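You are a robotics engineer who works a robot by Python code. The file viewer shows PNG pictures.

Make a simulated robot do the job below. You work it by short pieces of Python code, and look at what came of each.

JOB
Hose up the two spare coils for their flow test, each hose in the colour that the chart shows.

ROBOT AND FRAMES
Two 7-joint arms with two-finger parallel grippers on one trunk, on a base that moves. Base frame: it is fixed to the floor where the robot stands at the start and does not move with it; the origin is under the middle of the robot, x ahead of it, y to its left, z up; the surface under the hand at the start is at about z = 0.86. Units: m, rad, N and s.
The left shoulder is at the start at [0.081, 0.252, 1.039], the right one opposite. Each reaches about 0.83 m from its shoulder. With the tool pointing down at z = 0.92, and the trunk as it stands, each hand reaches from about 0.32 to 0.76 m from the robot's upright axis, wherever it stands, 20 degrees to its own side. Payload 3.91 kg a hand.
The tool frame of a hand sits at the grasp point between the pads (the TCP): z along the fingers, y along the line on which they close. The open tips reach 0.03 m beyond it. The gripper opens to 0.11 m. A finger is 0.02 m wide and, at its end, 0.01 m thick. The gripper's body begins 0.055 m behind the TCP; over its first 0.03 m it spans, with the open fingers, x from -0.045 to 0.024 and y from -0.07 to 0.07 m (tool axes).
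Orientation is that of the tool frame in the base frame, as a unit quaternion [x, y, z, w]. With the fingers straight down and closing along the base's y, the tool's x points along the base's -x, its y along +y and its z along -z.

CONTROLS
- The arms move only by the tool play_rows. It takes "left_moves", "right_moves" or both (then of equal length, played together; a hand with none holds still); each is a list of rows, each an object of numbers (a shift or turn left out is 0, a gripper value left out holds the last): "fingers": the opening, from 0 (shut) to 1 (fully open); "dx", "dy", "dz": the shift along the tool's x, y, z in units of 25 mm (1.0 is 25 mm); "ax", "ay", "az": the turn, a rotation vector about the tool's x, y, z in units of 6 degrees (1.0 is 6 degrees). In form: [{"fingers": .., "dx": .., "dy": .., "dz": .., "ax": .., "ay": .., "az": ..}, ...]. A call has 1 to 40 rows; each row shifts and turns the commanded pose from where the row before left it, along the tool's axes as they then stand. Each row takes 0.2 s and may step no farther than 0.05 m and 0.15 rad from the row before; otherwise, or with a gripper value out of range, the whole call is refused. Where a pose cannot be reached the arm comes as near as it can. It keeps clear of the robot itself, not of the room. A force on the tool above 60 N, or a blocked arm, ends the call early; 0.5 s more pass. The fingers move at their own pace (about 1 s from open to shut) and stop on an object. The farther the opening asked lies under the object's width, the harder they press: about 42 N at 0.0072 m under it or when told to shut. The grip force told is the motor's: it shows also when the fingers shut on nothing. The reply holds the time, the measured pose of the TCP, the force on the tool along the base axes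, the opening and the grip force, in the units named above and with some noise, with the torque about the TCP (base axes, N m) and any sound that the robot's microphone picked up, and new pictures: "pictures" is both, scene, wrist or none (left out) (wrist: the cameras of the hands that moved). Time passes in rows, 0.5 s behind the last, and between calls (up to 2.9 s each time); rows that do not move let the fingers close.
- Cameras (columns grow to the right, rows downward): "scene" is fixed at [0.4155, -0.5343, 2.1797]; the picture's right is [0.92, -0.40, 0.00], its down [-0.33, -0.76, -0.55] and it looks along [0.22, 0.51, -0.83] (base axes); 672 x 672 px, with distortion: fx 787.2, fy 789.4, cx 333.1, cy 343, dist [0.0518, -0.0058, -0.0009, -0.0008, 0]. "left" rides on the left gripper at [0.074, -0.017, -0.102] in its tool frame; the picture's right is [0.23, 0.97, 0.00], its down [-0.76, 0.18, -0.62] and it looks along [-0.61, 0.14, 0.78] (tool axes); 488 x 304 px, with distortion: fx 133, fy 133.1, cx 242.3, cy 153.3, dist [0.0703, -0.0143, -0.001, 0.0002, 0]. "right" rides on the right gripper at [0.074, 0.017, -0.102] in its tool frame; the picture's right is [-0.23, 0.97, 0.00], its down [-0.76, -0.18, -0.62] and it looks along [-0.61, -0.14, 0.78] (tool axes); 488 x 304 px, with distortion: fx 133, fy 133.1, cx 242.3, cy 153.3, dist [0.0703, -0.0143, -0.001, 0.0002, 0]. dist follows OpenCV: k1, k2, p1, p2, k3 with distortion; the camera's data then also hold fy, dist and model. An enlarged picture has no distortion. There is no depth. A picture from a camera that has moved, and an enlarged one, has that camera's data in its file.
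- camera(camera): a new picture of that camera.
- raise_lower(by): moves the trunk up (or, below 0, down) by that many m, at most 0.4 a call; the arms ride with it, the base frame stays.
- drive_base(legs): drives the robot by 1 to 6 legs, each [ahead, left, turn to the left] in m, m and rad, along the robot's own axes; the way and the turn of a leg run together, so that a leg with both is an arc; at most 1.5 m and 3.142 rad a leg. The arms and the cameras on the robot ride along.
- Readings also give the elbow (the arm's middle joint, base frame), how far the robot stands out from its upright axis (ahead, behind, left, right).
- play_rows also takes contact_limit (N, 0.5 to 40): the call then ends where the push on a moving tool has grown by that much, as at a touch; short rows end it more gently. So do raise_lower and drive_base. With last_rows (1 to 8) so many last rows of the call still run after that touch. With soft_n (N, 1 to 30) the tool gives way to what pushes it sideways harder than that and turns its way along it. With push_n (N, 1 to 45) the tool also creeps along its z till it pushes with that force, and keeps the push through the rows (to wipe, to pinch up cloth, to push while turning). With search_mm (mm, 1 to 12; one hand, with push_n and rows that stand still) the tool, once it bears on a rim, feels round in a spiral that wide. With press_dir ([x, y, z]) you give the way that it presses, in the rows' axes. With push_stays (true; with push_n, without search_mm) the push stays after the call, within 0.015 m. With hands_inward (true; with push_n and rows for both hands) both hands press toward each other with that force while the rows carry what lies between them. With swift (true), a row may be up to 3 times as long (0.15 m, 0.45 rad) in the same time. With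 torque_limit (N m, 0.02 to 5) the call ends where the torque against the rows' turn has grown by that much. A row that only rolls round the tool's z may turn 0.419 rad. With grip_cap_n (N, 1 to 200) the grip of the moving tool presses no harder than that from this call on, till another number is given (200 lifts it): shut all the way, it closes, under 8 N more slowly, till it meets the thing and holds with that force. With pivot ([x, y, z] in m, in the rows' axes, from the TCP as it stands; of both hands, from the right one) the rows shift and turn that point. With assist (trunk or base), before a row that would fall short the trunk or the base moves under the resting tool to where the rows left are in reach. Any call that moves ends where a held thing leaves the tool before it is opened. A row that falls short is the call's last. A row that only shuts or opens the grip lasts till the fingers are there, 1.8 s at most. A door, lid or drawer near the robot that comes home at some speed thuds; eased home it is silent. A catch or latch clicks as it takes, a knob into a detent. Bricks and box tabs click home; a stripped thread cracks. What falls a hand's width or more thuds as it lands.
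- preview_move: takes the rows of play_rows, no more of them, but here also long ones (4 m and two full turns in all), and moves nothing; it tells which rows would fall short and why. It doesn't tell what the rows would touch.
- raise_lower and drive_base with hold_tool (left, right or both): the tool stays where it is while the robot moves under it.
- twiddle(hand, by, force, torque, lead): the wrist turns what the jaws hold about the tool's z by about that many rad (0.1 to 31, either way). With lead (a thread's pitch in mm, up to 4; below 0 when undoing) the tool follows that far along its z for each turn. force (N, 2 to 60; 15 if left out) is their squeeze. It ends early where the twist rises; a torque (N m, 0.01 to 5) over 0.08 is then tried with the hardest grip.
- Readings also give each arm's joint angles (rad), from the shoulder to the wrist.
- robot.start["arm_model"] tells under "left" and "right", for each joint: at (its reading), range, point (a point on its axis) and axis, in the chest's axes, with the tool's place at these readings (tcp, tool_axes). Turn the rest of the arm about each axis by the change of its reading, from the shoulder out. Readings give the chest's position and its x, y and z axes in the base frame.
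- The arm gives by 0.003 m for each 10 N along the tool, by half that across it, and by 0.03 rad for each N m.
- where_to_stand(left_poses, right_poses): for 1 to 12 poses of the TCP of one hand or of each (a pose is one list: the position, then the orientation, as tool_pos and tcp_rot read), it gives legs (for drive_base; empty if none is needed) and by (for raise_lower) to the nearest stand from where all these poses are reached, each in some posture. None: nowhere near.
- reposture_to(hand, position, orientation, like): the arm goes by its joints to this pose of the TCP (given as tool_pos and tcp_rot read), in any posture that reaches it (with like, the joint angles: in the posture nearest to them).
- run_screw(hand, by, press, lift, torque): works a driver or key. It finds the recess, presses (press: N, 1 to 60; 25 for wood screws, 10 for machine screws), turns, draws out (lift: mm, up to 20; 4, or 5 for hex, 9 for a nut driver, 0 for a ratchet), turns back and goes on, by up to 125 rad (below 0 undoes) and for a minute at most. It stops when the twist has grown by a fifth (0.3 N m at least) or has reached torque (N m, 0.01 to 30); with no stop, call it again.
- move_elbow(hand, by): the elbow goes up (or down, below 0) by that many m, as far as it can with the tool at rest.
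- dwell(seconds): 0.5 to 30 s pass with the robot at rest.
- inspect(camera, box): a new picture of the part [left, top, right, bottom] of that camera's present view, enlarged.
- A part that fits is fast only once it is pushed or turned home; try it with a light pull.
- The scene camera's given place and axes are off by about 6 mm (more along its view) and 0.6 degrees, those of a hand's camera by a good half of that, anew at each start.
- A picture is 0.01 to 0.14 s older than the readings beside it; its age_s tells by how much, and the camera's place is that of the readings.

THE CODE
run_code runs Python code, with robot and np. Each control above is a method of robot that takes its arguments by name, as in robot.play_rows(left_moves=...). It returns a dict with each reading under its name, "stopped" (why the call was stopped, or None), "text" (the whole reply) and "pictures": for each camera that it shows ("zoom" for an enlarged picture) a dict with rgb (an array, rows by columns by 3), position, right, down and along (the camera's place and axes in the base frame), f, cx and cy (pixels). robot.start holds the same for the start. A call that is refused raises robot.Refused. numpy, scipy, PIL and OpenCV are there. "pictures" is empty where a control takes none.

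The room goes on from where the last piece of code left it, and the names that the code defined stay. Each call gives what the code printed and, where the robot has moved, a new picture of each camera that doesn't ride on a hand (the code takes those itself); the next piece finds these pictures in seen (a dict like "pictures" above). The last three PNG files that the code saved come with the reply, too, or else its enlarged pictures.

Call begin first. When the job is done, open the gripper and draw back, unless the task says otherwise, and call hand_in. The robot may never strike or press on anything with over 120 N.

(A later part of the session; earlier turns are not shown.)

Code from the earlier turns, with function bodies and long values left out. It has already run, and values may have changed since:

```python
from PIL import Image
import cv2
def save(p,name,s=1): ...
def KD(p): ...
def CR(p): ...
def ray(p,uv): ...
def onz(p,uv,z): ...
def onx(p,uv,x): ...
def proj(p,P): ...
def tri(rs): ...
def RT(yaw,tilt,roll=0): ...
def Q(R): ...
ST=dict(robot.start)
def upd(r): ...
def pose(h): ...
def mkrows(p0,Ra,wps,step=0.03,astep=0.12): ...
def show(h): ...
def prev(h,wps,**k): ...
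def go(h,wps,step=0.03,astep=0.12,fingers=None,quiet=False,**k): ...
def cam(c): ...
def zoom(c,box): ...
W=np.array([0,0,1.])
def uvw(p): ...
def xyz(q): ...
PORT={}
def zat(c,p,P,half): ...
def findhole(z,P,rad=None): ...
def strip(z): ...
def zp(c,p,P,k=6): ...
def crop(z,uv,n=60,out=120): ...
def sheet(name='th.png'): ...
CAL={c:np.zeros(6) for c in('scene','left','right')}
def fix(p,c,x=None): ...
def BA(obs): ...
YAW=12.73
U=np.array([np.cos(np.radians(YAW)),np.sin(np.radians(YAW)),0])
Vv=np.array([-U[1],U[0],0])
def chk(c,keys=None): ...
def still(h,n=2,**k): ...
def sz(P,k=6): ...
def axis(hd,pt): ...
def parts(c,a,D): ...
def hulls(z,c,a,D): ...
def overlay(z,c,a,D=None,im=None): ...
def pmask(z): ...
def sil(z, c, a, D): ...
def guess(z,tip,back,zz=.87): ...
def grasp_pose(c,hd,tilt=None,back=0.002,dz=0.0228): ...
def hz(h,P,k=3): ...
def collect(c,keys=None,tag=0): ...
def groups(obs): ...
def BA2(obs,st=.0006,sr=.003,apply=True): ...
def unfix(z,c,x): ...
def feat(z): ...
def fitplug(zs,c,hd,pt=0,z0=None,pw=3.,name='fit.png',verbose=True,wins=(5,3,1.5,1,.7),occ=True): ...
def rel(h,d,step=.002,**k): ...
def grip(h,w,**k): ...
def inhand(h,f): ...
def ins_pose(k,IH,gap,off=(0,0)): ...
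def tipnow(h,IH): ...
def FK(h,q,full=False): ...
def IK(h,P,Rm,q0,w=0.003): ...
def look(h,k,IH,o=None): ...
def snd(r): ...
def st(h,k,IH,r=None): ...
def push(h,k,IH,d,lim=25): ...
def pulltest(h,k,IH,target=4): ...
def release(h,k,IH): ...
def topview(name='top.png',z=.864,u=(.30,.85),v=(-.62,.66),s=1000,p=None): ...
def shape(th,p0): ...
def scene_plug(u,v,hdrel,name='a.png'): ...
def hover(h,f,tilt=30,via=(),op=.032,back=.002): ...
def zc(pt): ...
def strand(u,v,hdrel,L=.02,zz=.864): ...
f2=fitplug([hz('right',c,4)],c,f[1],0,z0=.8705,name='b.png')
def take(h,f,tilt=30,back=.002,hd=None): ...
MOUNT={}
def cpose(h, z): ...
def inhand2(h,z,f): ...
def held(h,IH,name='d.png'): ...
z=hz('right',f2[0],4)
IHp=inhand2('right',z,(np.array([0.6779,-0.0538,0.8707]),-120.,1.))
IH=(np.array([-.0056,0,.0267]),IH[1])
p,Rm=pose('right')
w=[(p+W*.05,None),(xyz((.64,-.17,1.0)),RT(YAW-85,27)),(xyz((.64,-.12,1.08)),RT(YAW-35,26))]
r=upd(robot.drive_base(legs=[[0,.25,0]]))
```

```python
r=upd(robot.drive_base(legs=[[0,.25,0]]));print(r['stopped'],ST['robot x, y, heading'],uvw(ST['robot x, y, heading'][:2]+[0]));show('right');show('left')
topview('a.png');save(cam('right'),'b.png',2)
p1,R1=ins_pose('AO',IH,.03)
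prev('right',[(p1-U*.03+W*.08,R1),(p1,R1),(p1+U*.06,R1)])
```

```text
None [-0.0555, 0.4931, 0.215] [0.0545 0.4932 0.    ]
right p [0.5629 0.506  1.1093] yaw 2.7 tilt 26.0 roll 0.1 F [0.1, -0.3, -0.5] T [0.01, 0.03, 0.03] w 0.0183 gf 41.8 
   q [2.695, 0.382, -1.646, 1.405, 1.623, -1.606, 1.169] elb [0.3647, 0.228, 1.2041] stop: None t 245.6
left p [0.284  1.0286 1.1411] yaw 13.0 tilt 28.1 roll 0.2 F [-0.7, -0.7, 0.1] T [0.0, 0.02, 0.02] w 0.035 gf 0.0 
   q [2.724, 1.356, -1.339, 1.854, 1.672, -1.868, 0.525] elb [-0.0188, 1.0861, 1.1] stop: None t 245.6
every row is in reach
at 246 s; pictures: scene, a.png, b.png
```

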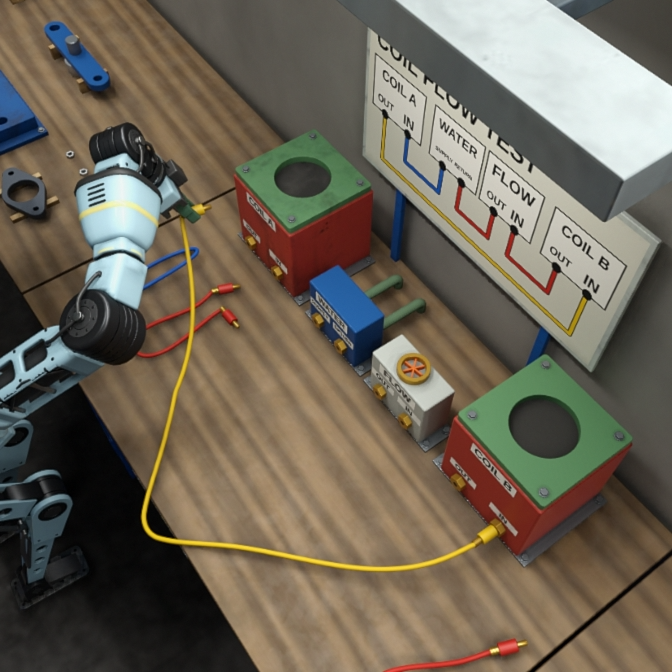

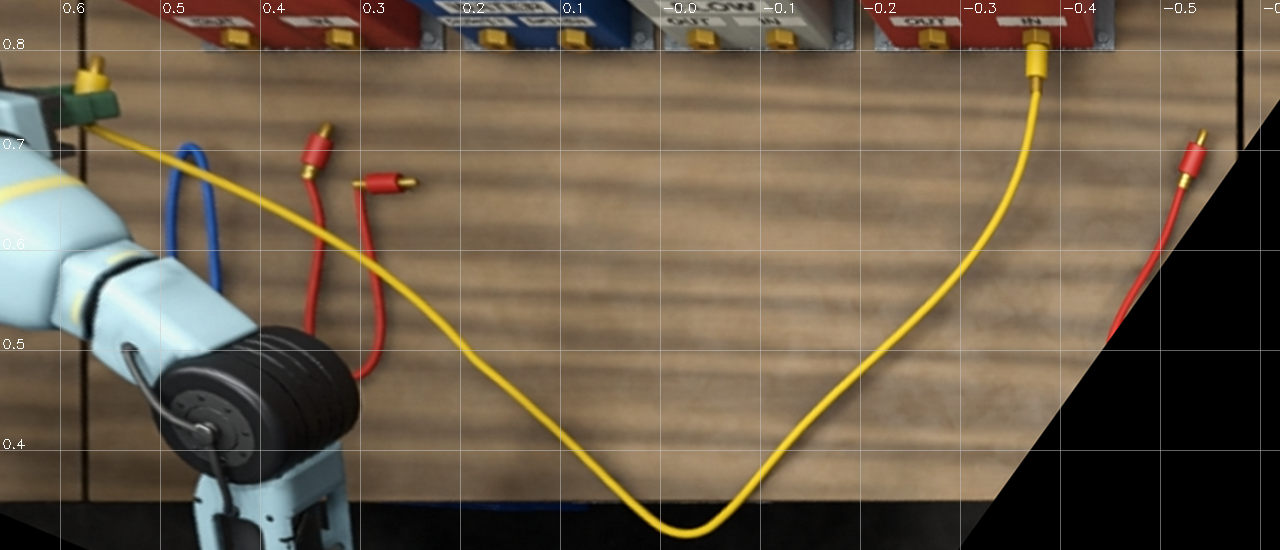

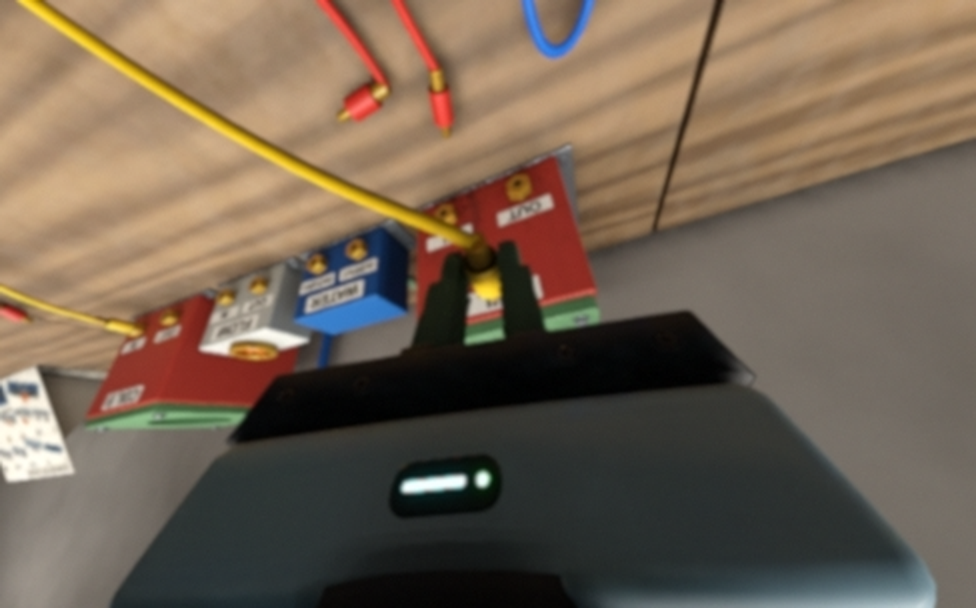

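```python
def ring(z,P,im):
    t=np.linspace(0,2*np.pi,30)
    cv2.polylines(im,[np.round(proj(z,P+.005*(np.outer(np.cos(t),Vv)+np.outer(np.sin(t),W)))*16).astype(np.int32)],True,(255,0,255),1,cv2.LINE_AA,4)
def look(h,k,IH,o=None,half=.03):
    T=tipnow(h,IH);z=hz(h,T,6);p,Rm=cpose(h,z);Tc=p+Rm@(IH[0]+IH[1]*.031)
    print('tip-port reading',np.round(uvw(T-PORT[k])*1000,1),'by cam place',np.round(uvw(Tc-PORT[k])*1000,1));ims=[];zs={}
    for c in[h]+([o] if o else [])+['scene']:
        if c!=h: z=sz(T) if c=='scene' else hz(c,T,6)
        im=overlay(z,p+Rm@IH[0],Rm@IH[1]);ring(z,PORT[k],im);zs[c]=z
        uv=proj(z,Tc);s=z['f']/((Tc-z['position'])@z['along']);n=half*s
        ims.append(np.vstack([crop(z,uv,n,480),crop(dict(rgb=im),uv,n,480)]))
    Image.fromarray(np.hstack(ims)).save('look.png');return zs
p1,R1=ins_pose('AO',IH,.03)
go('right',[(p1-U*.03+W*.08,R1),(p1,R1)],step=.015,astep=.08)
p1,R1=ins_pose('AO',IH,.012)
go('right',[(p1,R1)],step=.005,contact_limit=4);still('right');show('right')
zs=look('right','AO',IH)
```

```text
right p [0.608  0.5343 0.9261] yaw 12.7 tilt 25.7 roll 0.0 F [-0.1, -0.3, -0.1] T [-0.03, 0.02, 0.02] w 0.0183 gf 41.7 
   q [2.377, 0.384, -1.747, 1.44, 1.395, -1.286, 1.091] elb [0.4004, 0.2341, 1.111] stop: None t 249.0
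right p [0.6248 0.534  0.927 ] yaw 12.7 tilt 25.7 roll 0.0 F [0.1, 0.2, -0.6] T [-0.03, 0.0, 0.01] w 0.0183 gf 41.7 
   q [2.367, 0.358, -1.737, 1.358, 1.405, -1.283, 1.033] elb [0.4, 0.2423, 1.1059] stop: None t 250.1
right p [0.6244 0.5341 0.9268] yaw 12.7 tilt 25.7 roll 0.0 F [0.1, -0.4, -0.3] T [-0.02, 0.02, -0.01] w 0.0183 gf 41.5 
   q [2.367, 0.358, -1.737, 1.36, 1.403, -1.283, 1.035] elb [0.4, 0.2423, 1.1059] stop: None t 250.6
tip-port reading [-12.5  -2.1  -0.2] by cam place [-11.4  -0.7   2.4]
at 251 s; pictures: scene, look.png
```

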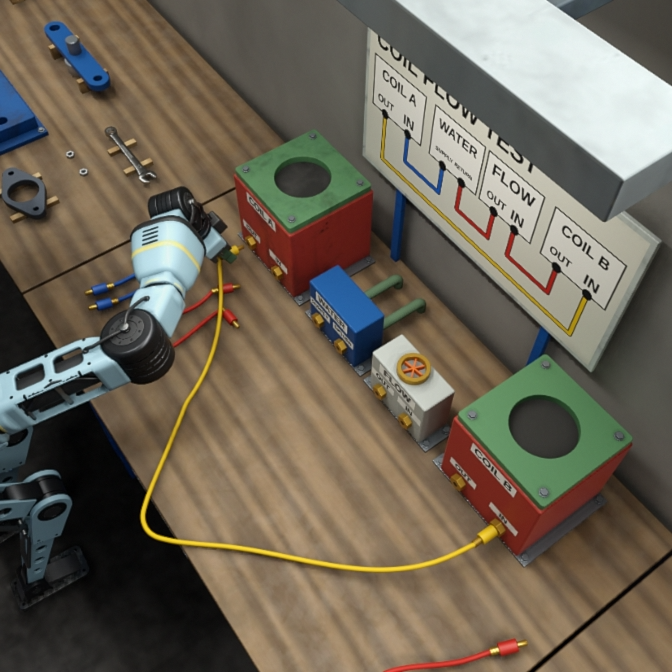

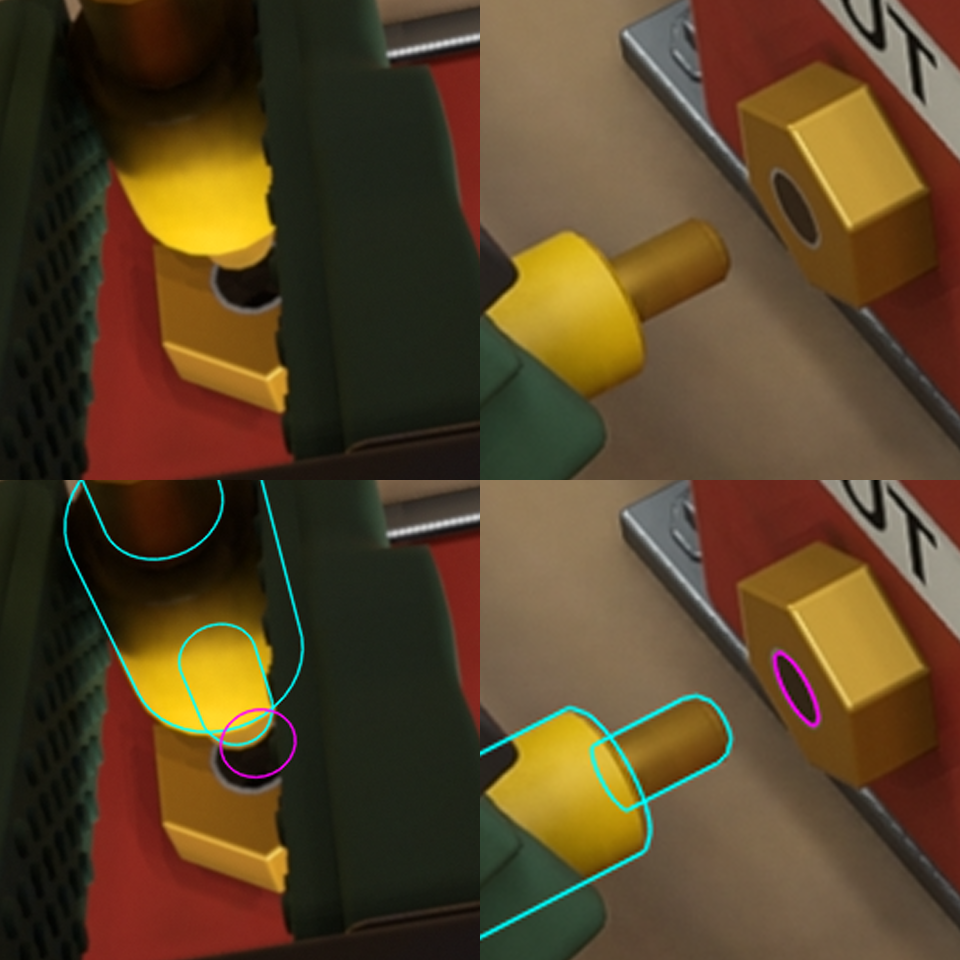

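```python
def enter(h,k,IH,d):
    r=rel(h,U*d,step=.002,contact_limit=8);st(h,k,IH,r);return r
def home(h,k,IH,n=9):
    sn=False
    for i in range(n):
        r=push(h,k,IH,.003,18);F=uvw(ST[h+'_wrist_force'])
        if any('snap' in s for s in snd(r)):sn=True
        if r['stopped'] or F[0]<(-15 if sn else -24) or np.hypot(F[1],F[2])>9:break
    return sn
rel('right',-W*.0005)
r=enter('right','AO',IH,.018)
zs=look('right','AO',IH)
```

```text
right p [0.6244 0.534  0.9268] yaw 12.7 tilt 25.7 roll 0.0 F [0.1, 0.0, -0.1] T [-0.01, 0.03, -0.02] w 0.0183 gf 41.6 
   q [2.367, 0.358, -1.737, 1.36, 1.403, -1.283, 1.035] elb [0.4044, 0.2429, 1.1057] stop: None t 250.9
right p [0.6375 0.5391 0.9279] yaw 12.7 tilt 25.9 roll -0.1 F [-3.4, -2.6, 0.2] T [-0.02, 0.04, -0.01] w 0.0183 gf 41.4 
   q [2.356, 0.321, -1.749, 1.269, 1.415, -1.26, 0.984] elb [0.4061, 0.2564, 1.1074] stop: None t 253.1
tip-port [ 1.4 -0.2  1.1] F uvw [-3.9 -1.8  0.2] T [-0.01  0.04 -0.01] []
tip-port reading [ 1.4 -0.2  1.1] by cam place [ 5.  -1.9 -0.2]
at 253 s; pictures: scene, look.png
```

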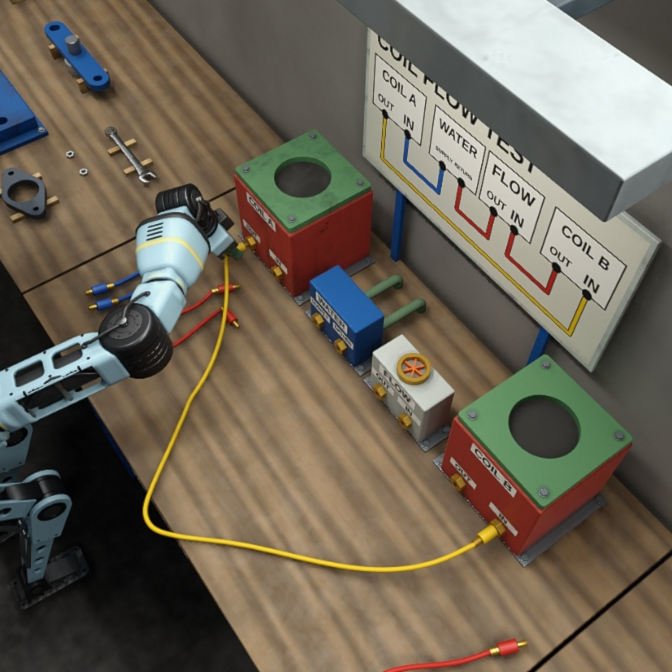

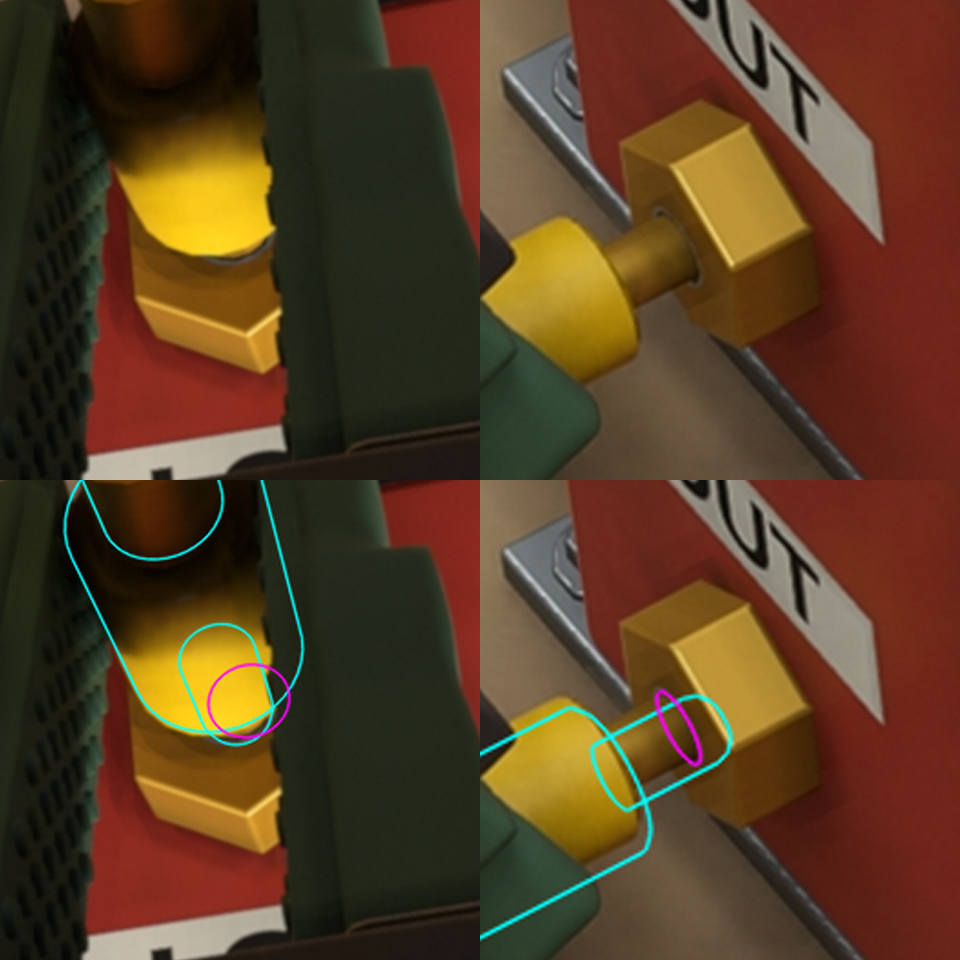

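```python
rel('right',-Vv*.0007)
sn=home('right','AO',IH);print('snap',sn)
zs=look('right','AO',IH)
if sn: pulltest('right','AO',IH)
```

```text
right p [0.6377 0.5389 0.9279] yaw 12.7 tilt 25.9 roll -0.1 F [-5.1, 0.9, -0.6] T [0.0, 0.06, 0.08] w 0.0183 gf 42.0 
   q [2.356, 0.323, -1.747, 1.269, 1.417, -1.258, 0.981] elb [0.4075, 0.2536, 1.1058] stop: None t 253.5
tip-port [7.9 0.1 1.1] F uvw [-3.2 -0.4 -0.4] T [-0.03  0.05  0.01] []
tip-port [ 8.3 -2.2  0.8] F uvw [-5.7 -0.1 -0.3] T [0.   0.11 0.06] []
tip-port [10.4 -0.5  1. ] F uvw [-11.7  -1.    1. ] T [0.   0.15 0.01] []
tip-port [11.5 -0.2  0.2] F uvw [-16.7  -1.8   1.4] T [-0.05  0.26 -0.09] []
tip-port [14.8 -0.6  0.5] F uvw [-15.5  -0.9   1.2] T [-0.04  0.24 -0.04] ['heard: snap']
snap True
tip-port reading [14.8 -0.6  0.5] by cam place [16.2 -1.5  0.1]
tip-port [14.9 -0.7  0.6] F uvw [-8.1 -0.5  1. ] T [-0.01  0.09 -0.01] []
tip-port [14.8 -0.7  0.6] F uvw [-3.6 -0.6  1.7] T [-0.03  0.04 -0.03] []
tip-port [14.9 -0.8  0.7] F uvw [-1.   0.1  1.5] T [-0.02 -0.08 -0.01] []
tip-port [14.6 -1.3  0.9] F uvw [ 4.3 -0.2  0.5] T [-0.01 -0.14  0.04] []
at 259 s; pictures: scene, look.png
```

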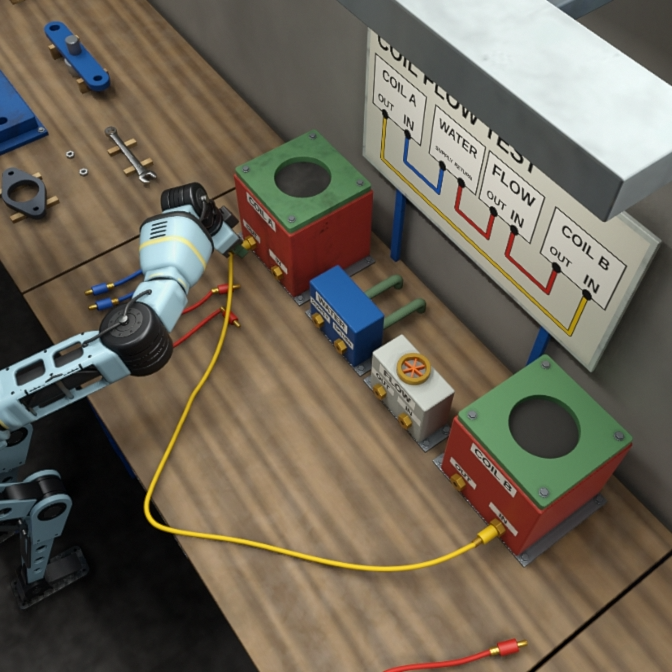

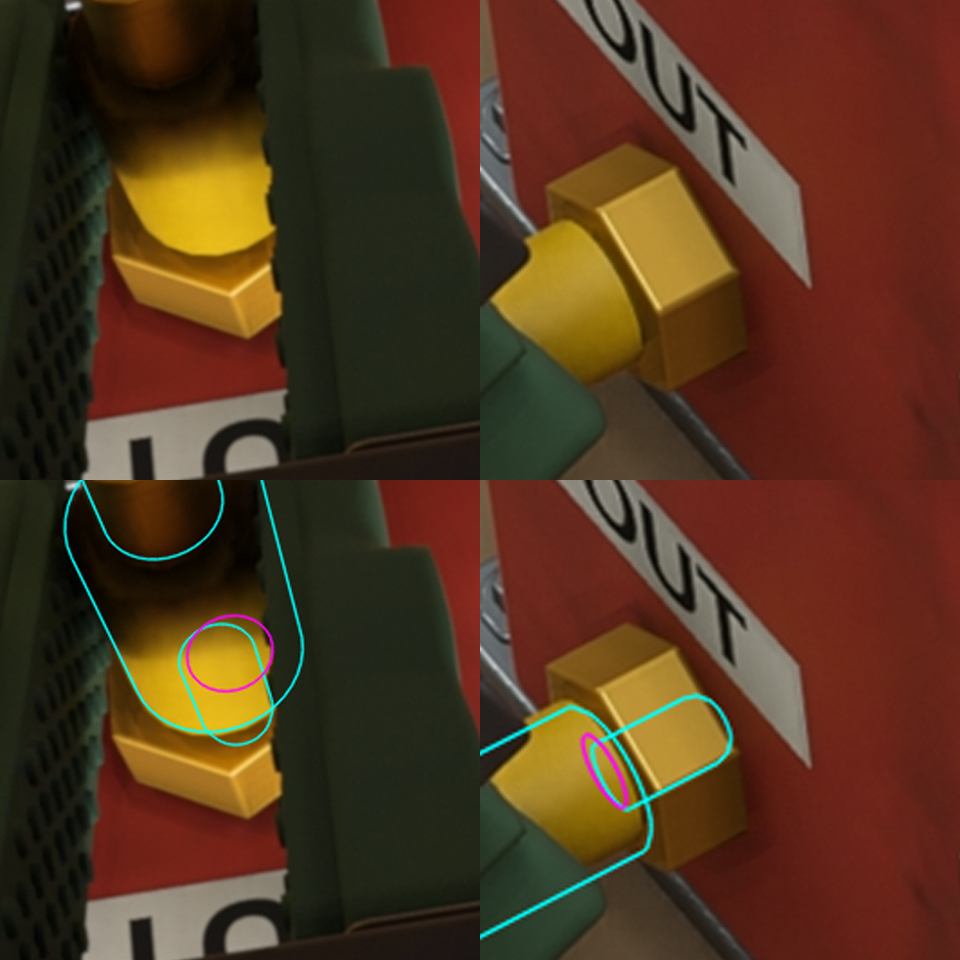

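```python
def seat(h,k,IH):
    for i in range(10):
        r=push(h,k,IH,.003 if uvw(ST[h+'_wrist_force'])[0]>-14 else .0015,18)
        if r['stopped'] or uvw(ST[h+'_wrist_force'])[0]<-20:break
seat('right','AO',IH)
pulltest('right','AO',IH)
release('right','AO',IH)
go('right',[(xyz((.58,.22,1.12)),RT(YAW,26))])
def portpic(k):
    z=sz(PORT[k]-U*.015,6);s=z['f']/((PORT[k]-z['position'])@z['along']);return crop(z,proj(z,PORT[k]-U*.012),.04*s,400),z
a,za=portpic('AO');b,zb=portpic('BI');Image.fromarray(np.hstack([a,b])).save('b.png')
for k,z in(('AO',za),('BI',zb)):
    Image.fromarray(overlay(z,PORT[k]-U*.015,U)).save(k+'.png')
```

```text
tip-port [14.7 -1.5  1. ] F uvw [-3.9 -1.6  1.9] T [ 0.01 -0.06 -0.03] []
tip-port [14.6 -1.3  0.9] F uvw [-9.  -1.3  2.1] T [ 0.02  0.03 -0.01] []
tip-port [15.4 -1.1 -0.1] F uvw [-18.5  -2.    1.9] T [-0.04  0.1  -0.08] []
tip-port [15.4 -1.  -0.2] F uvw [-22.2  -2.9  -0.5] T [-0.05  0.17 -0.12] []
tip-port [15.4 -1.2 -0.3] F uvw [-12.2  -2.5   2.1] T [-0.04  0.17 -0.06] []
tip-port [15.5 -1.1 -0.2] F uvw [-7.7 -1.8  1.7] T [-0.05  0.09 -0.01] []
tip-port [15.5 -1.2 -0. ] F uvw [-2.4 -0.5  1.3] T [-0.04 -0.01 -0.03] []
tip-port [15.7 -1.6 -0.3] F uvw [0.7 0.3 2.1] T [-0.03 -0.1   0.  ] []
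tip-port [15.6 -1.5 -0.3] F uvw [3.6 1.  1.1] T [ 0.03 -0.16  0.  ] []
tip-port [15.6 -1.6 -0.4] F uvw [10.   0.7 -0.2] T [ 0.05 -0.25  0.06] []
right p [0.6515 0.5406 0.9261] yaw 12.9 tilt 26.4 roll 0.0 F [4.0, 1.5, -0.3] T [0.09, -0.18, 0.1] w 0.0183 gf 41.9 
   q [2.337, 0.305, -1.728, 1.218, 1.401, -1.255, 0.949] elb [0.404, 0.2606, 1.1012] stop: None t 265.8
tip-port [15.6 -1.6 -0.3] F uvw [ 4.2  0.6 -0.3] T [ 0.05 -0.2   0.1 ] 
right p [0.6516 0.5407 0.926 ] yaw 12.7 tilt 26.5 roll -0.1 F [-0.1, -0.7, 0.5] T [-0.03, -0.02, 0.0] w 0.0364 gf 0.2 
   q [2.335, 0.305, -1.726, 1.218, 1.4, -1.255, 0.949] elb [0.4061, 0.2593, 1.0995] stop: None t 267.1
right p [0.5966 0.5287 1.0191] yaw 13.0 tilt 25.8 roll -0.0 F [0.9, -0.7, 0.1] T [0.02, 0.02, 0.02] w 0.0364 gf 0.1 
   q [2.499, 0.386, -1.641, 1.412, 1.492, -1.443, 1.023] elb [0.3916, 0.233, 1.1486] stop: None t 269.6
right p [0.5144 0.3462 1.1181] yaw 12.5 tilt 25.8 roll 0.1 F [0.3, 0.0, 1.1] T [0.0, 0.03, 0.0] w 0.0364 gf 0.0 
   q [2.726, 0.894, -1.525, 1.822, 1.676, -1.681, 0.934] elb [0.3169, 0.0695, 1.1652] stop: None t 271.7
at 272 s; pictures: scene, b.png, AO.png, BI.png
```

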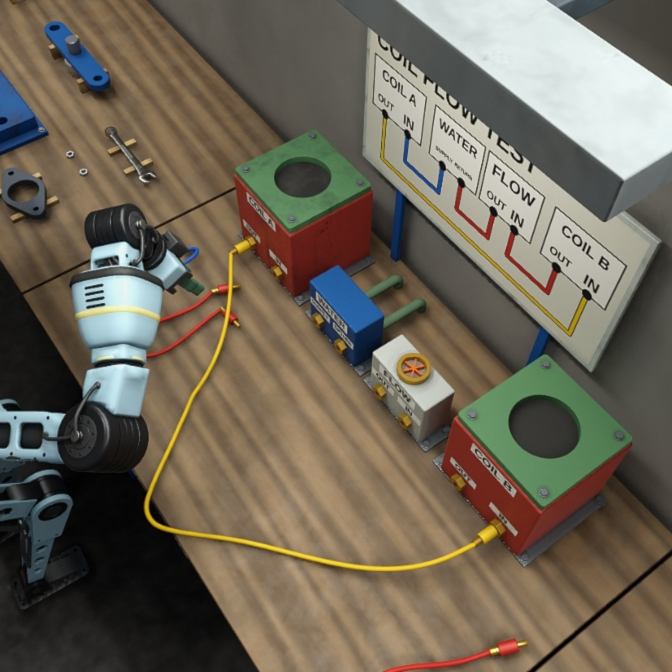

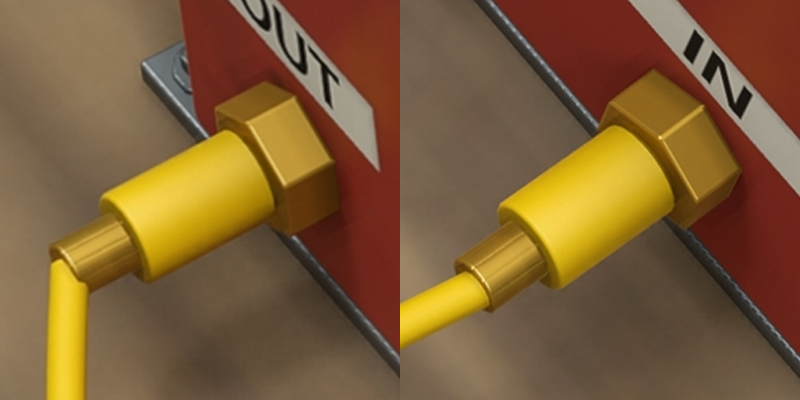

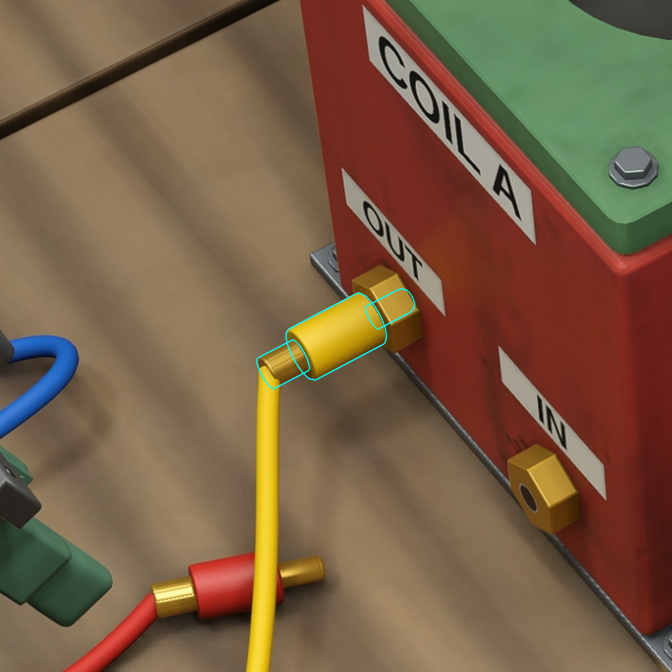

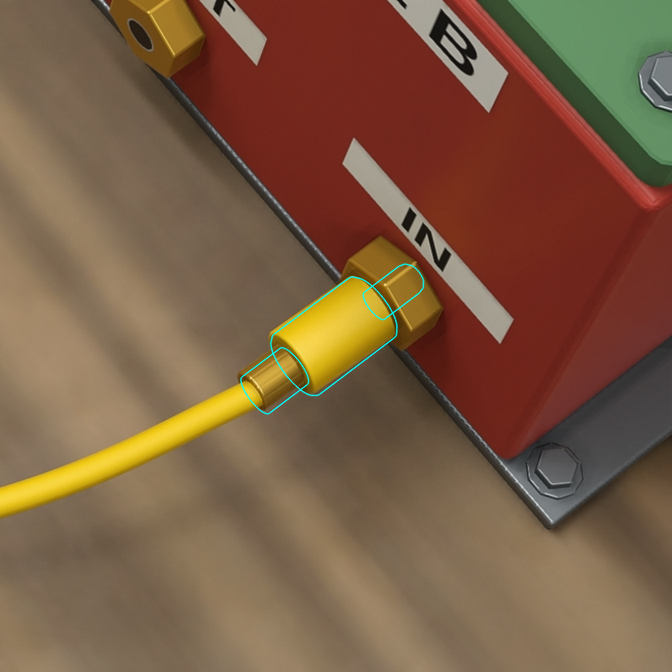

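```python
go('right',[(xyz((.56,.08,1.12)),RT(YAW,26))])
topview('b.png')
A,B=strand(.472,.313,-90,L=.008)
hc=(A+B)/2-U*.001;d=B-A;hh=np.degrees(np.arctan2(d[1],d[0]));print(hh-YAW)
for hd_ in(-90,90):
    gp,gR=grasp_pose(hc,YAW+hd_,10,-.002,0.0285)
    w=[(xyz((.52,.22,1.08)),RT(YAW+hd_/2,20)),(gp+W*.10,gR),(gp+W*.025,gR)]
    r=prev('right',w+[(gp,gR),(gp-U*.07,gR),(xyz((.45,.3,1.20)),RT(YAW+hd_,10)),(xyz((.62,.0,1.20)),None),(xyz((.42,.0,.9)),None)])
```

```text
right p [0.5295 0.1996 1.1211] yaw 12.6 tilt 26.4 roll 0.1 F [-0.6, -0.1, 0.3] T [-0.02, -0.01, 0.0] w 0.0364 gf 0.0 
   q [2.712, 1.185, -1.468, 1.754, 1.641, -1.749, 0.572] elb [0.2669, 0.001, 1.1222] stop: None t 273.1
code41:6: RuntimeWarning: Mean of empty slice.
  m=pr>(pr.max()+np.median(pr))/2;out.append(c+a*s+n*t[m].mean())
numpy/_core/_methods.py:144: RuntimeWarning: invalid value encountered in scalar divide
  ret = ret.dtype.type(ret / rcount)
[0.4829 0.321  0.864 ] [nan nan nan]
nan
Traceback (most recent call last):
  File "code57", line 9, in <module>
    r=prev('right',w+[(gp,gR),(gp-U*.07,gR),(xyz((.45,.3,1.20)),RT(YAW+hd_,10)),(xyz((.62,.0,1.20)),None),(xyz((.42,.0,.9)),None)])
  File "code4", line 34, in prev
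    rows=mkrows(*pose(h),wps,step=k.get('step',0.3),astep=k.get('astep',0.6))
  File "code4", line 21, in mkrows
    n=max(1,int(np.ceil(max(np.linalg.norm(p1-p)/step,np.linalg.norm(rv)/astep))))
            ~~~^^^^^^^^^^^^^^^^^^^^^^^^^^^^^^^^^^^^^^^^^^^^^^^^^^^^^^^^^^^^^^^^^^
ValueError: cannot convert float NaN to integer
at 273 s; pictures: scene, b.png
```

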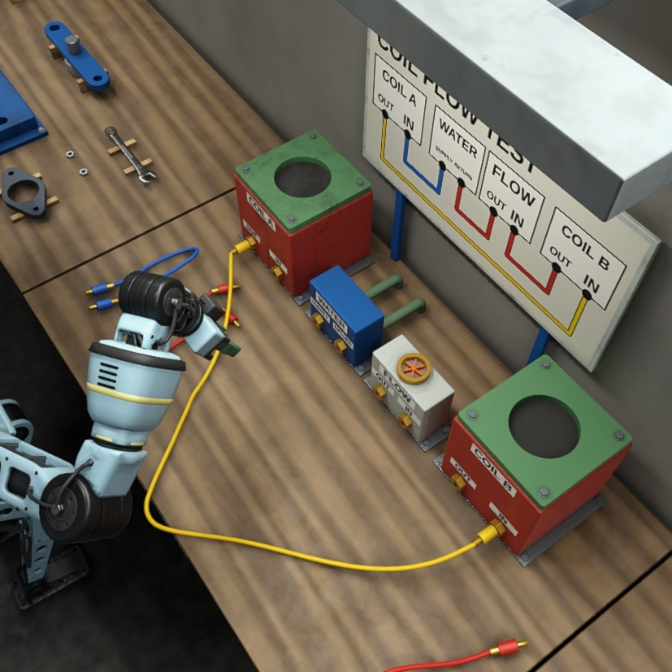

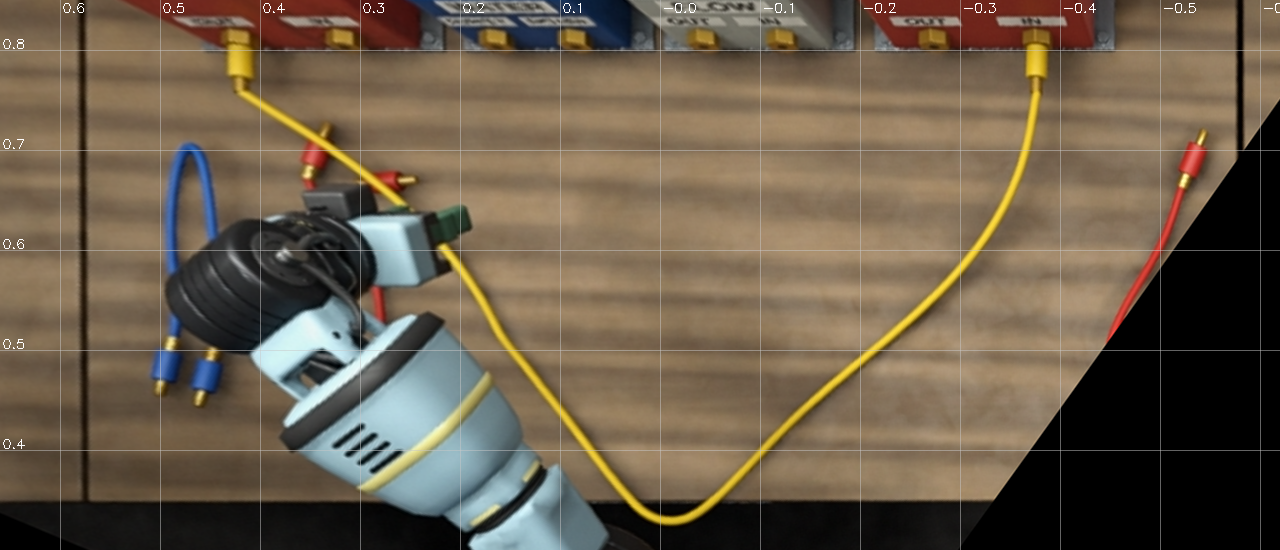

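```python
hc=xyz((.472,.313,.864))
for hd_ in(-90,90):
    gp,gR=grasp_pose(hc,YAW+hd_,10,-.002,0.0285)
    w=[(xyz((.52,.22,1.08)),RT(YAW+hd_/2,20)),(gp+W*.10,gR),(gp+W*.025,gR)]
    r=prev('right',w+[(gp,gR),(gp-U*.07,gR),(xyz((.45,.3,1.20)),RT(YAW+hd_,10)),(xyz((.62,.05,1.20)),None),(xyz((.42,.02,.9)),None)])
save(cam('right'),'a.png',2)
```

```text
right hand would fall short: row 7, 9, 10, 11, 12 (row 7: joint 1, 7 at its end (1 is at the shoulder); short by 0.014 m and 0.0 rad; another posture of the arm reaches the last pose; with assist the robot looks for a place from which the rows are in reach)
right hand would fall short: row 11 (row 11: joint 1, 6 at its end (1 is at the shoulder); short by 0.142 m and 0.0 rad; another posture of the arm reaches the last pose; with assist the robot looks for a place from which the rows are in reach)
at 273 s; pictures: scene, a.png
```

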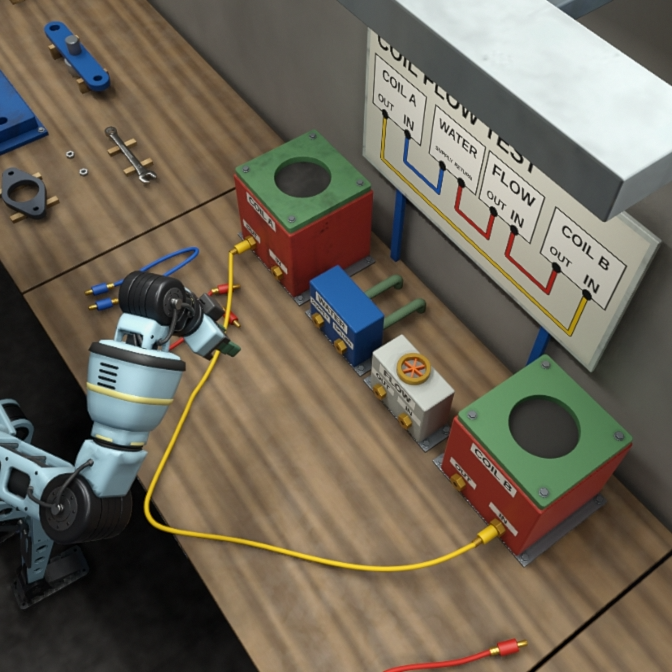

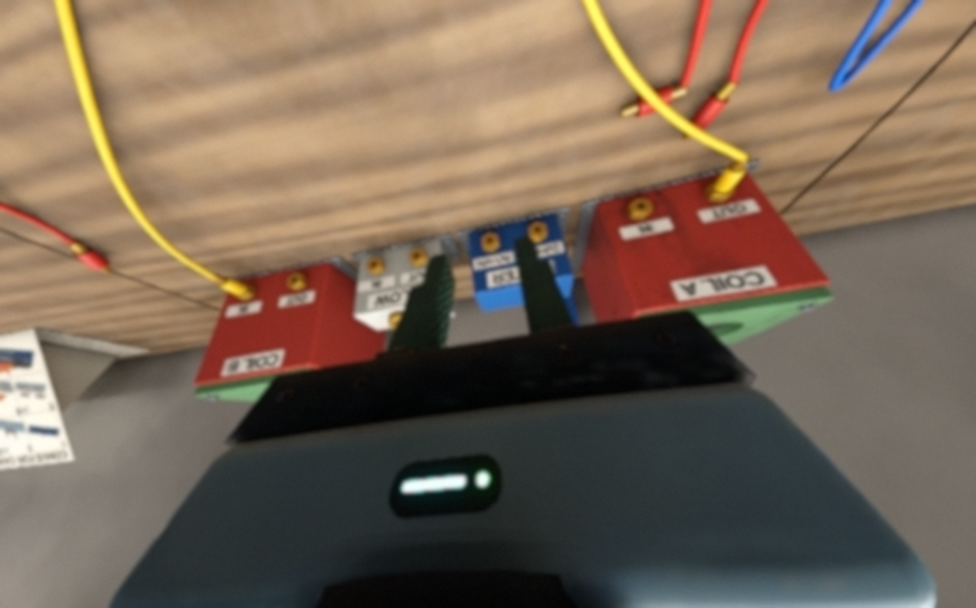

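```python
gp,gR=grasp_pose(hc,YAW+90,10,-.002,0.0285)
w=[(xyz((.52,.22,1.08)),RT(YAW+45,20)),(gp+W*.10,gR),(gp+W*.025,gR)]
go('right',w[:2],fingers=.03/.11);go('right',w[2:],step=.015);still('right')
z=hz('right',hc,3);im=z['rgb'].copy()
for P in(hc-Vv*.01,hc,hc+Vv*.01):cv2.circle(im,tuple(int(v) for v in proj(z,P)),3,(255,0,255),-1)
save(dict(rgb=im),'a.png',2);save(cam('right'),'b.png',2)
```

```text
right p [0.3933 0.4031 0.991 ] yaw 103.1 tilt 9.7 roll 0.3 F [0.7, -0.3, 1.2] T [-0.01, -0.02, -0.01] w 0.0303 gf 0.1 
   q [2.45, 0.885, -1.443, 2.101, 1.97, -1.613, -0.314] elb [0.3473, 0.0758, 1.1061] stop: None t 276.4
right p [0.3914 0.4053 0.9188] yaw 102.4 tilt 10.3 roll 0.0 F [0.1, 0.4, -0.5] T [0.0, -0.01, -0.03] w 0.0303 gf 0.1 
   q [2.297, 0.915, -1.52, 2.192, 1.787, -1.48, -0.288] elb [0.3489, 0.0714, 1.0751] stop: None t 277.8
at 278 s; pictures: scene, a.png, b.png
```

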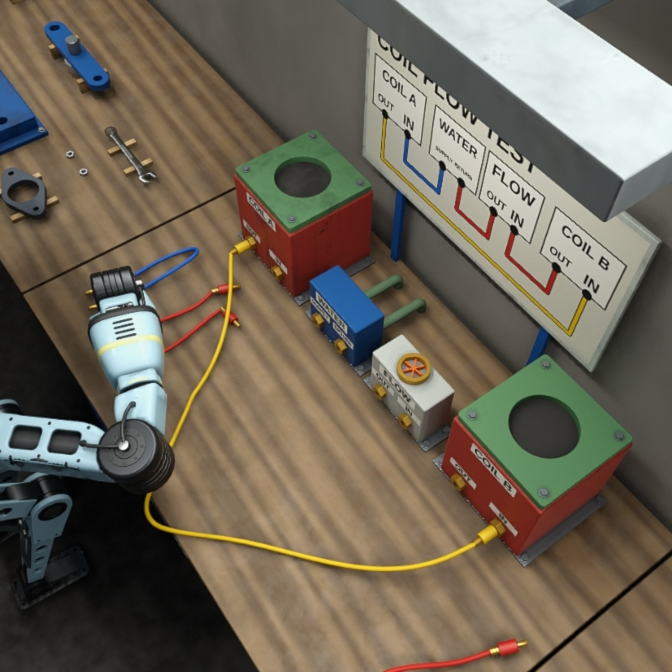

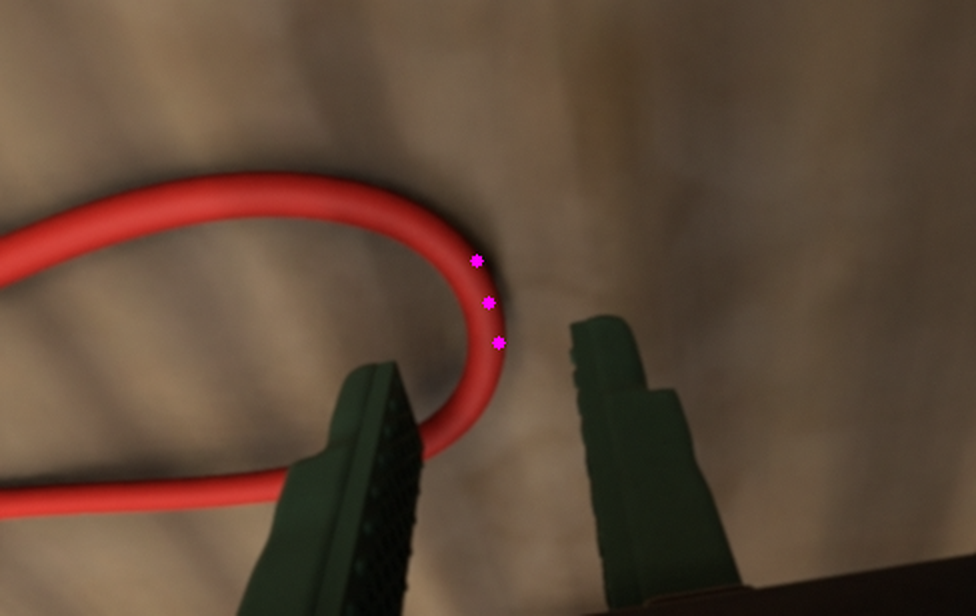

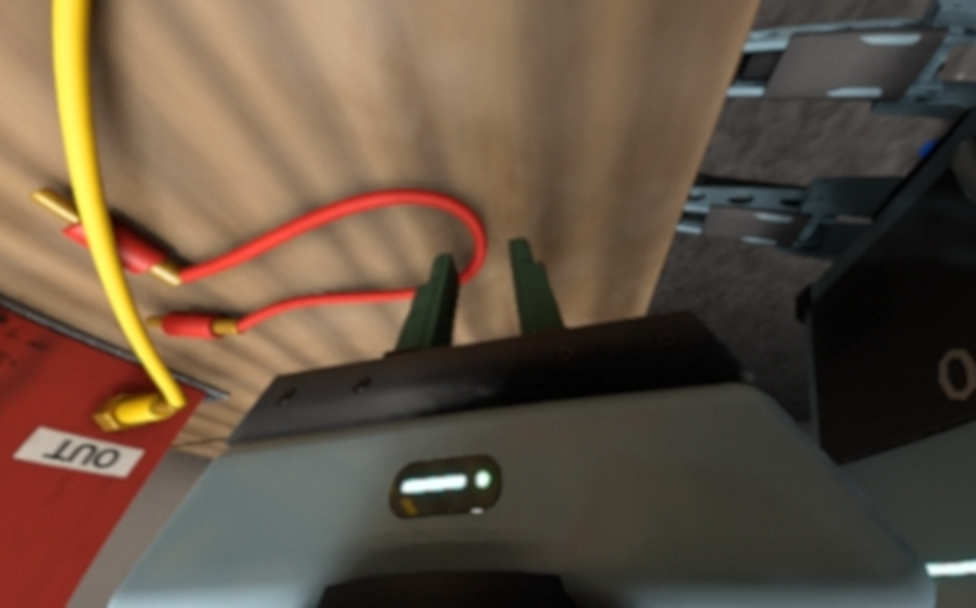

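```python
go('right',[(gp+W*.008,gR)],step=.008)
go('right',[(gp-W*.002,gR)],step=.002,contact_limit=3)
grip('right',0,grip_cap_n=18)
p,Rm=pose('right')
go('right',[(p+W*.008,None),(p+xyz((-.06,.015,.02)),None)],step=.008)
topview('a.png');save(cam('right'),'b.png',2)
```

```text
right p [0.3924 0.4088 0.8983] yaw 102.8 tilt 10.1 roll -0.3 F [-0.1, -0.4, -0.5] T [0.01, 0.01, 0.0] w 0.0303 gf 0.1 
   q [2.258, 0.908, -1.539, 2.199, 1.733, -1.456, -0.29] elb [0.351, 0.074, 1.0667] stop: None t 279.2
right p [0.3905 0.4066 0.8913] yaw 102.9 tilt 9.6 roll -0.1 F [-0.1, -1.5, 2.7] T [-0.07, 0.04, 0.0] w 0.0307 gf 0.1 
   q [2.244, 0.913, -1.548, 2.206, 1.717, -1.452, -0.29] elb [0.3494, 0.0705, 1.0616] stop: None t 280.5
right p [0.3908 0.4063 0.8913] yaw 102.9 tilt 9.8 roll 0.2 F [-0.4, -0.3, 2.6] T [-0.04, -0.05, -0.02] w 0.0088 gf 16.9 
   q [2.243, 0.915, -1.546, 2.201, 1.724, -1.452, -0.295] elb [0.35, 0.0737, 1.0615] stop: None t 282.7
right p [0.3315 0.4077 0.9103] yaw 102.9 tilt 9.8 roll 0.2 F [-0.1, -0.2, -0.3] T [0.01, -0.04, -0.03] w 0.0087 gf 16.5 
   q [2.321, 0.923, -1.52, 2.389, 1.794, -1.452, -0.108] elb [0.3441, 0.0672, 1.0756] stop: None t 285.1
at 285 s; pictures: scene, a.png, b.png
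```

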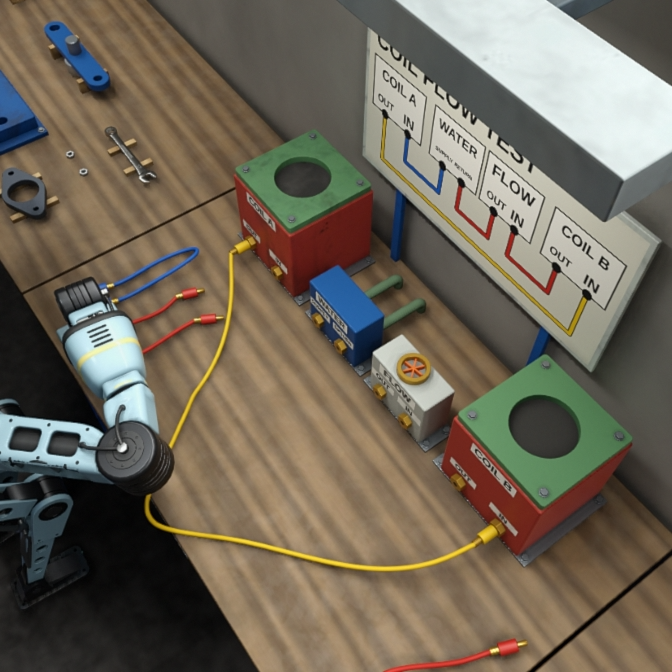

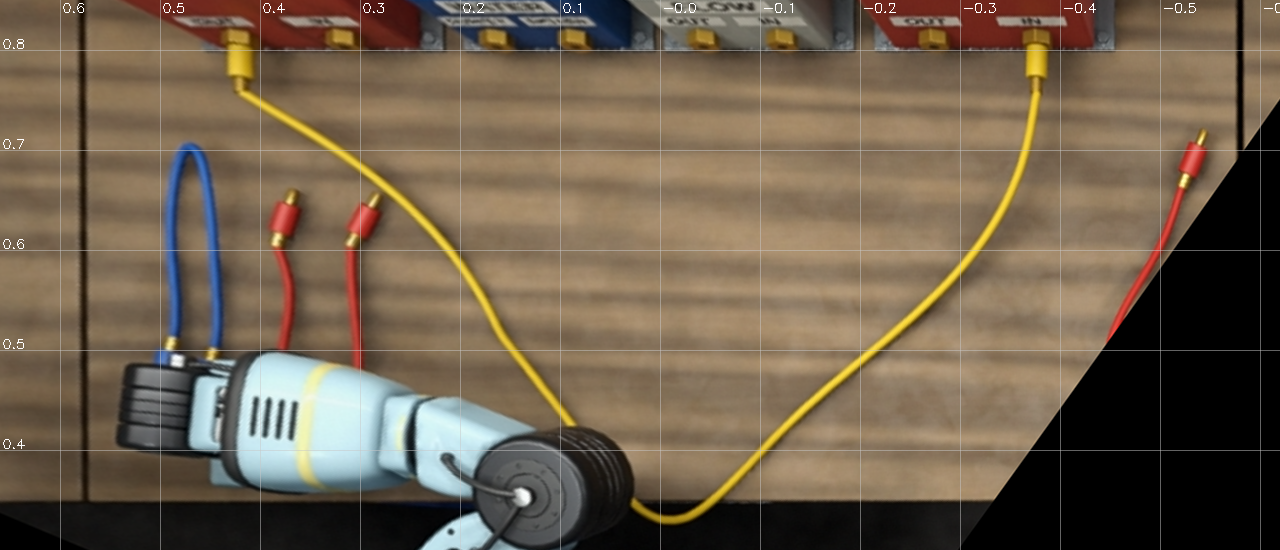

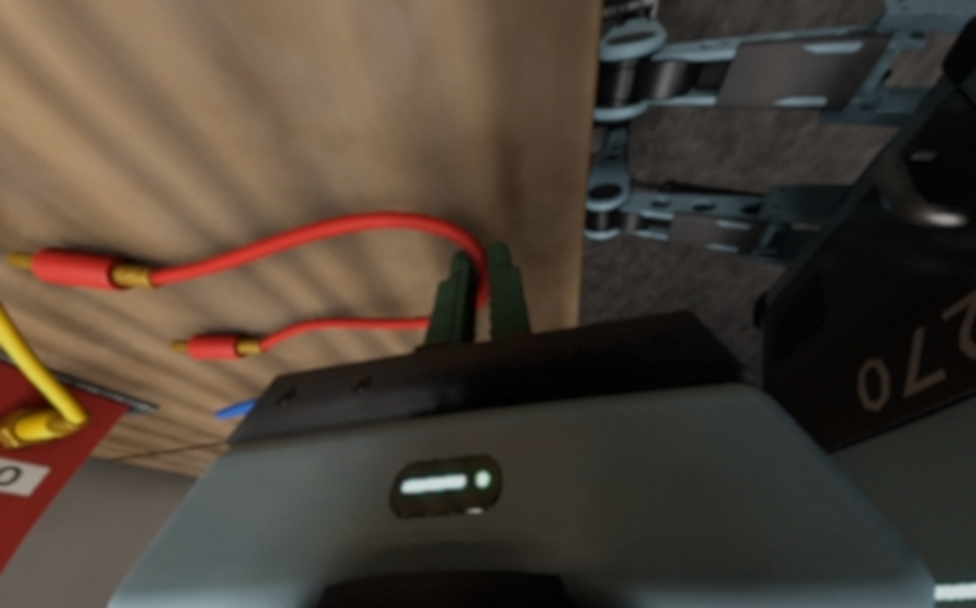

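```python
p,Rm=pose('right');q=uvw(p)
go('right',[(xyz((q[0]+.01,q[1],1.0)),None),(xyz((q[0]+.03,q[1],1.09)),None)],step=.012)
save(cam('right'),'b.png',2)
prev('right',[(xyz((.46,.30,1.15)),None),(xyz((.52,.15,1.15)),None),(xyz((.56,.05,1.15)),None)])
```

```text
right p [0.3573 0.4146 1.0903] yaw 102.8 tilt 9.4 roll 0.0 F [0.5, -0.1, -1.0] T [0.0, 0.02, -0.01] w 0.0069 gf 26.4 
   q [2.618, 0.784, -1.316, 2.005, 2.178, -1.765, -0.202] elb [0.3445, 0.1021, 1.1563] stop: None t 288.9
every row is in reach
at 289 s; pictures: scene, b.png
```

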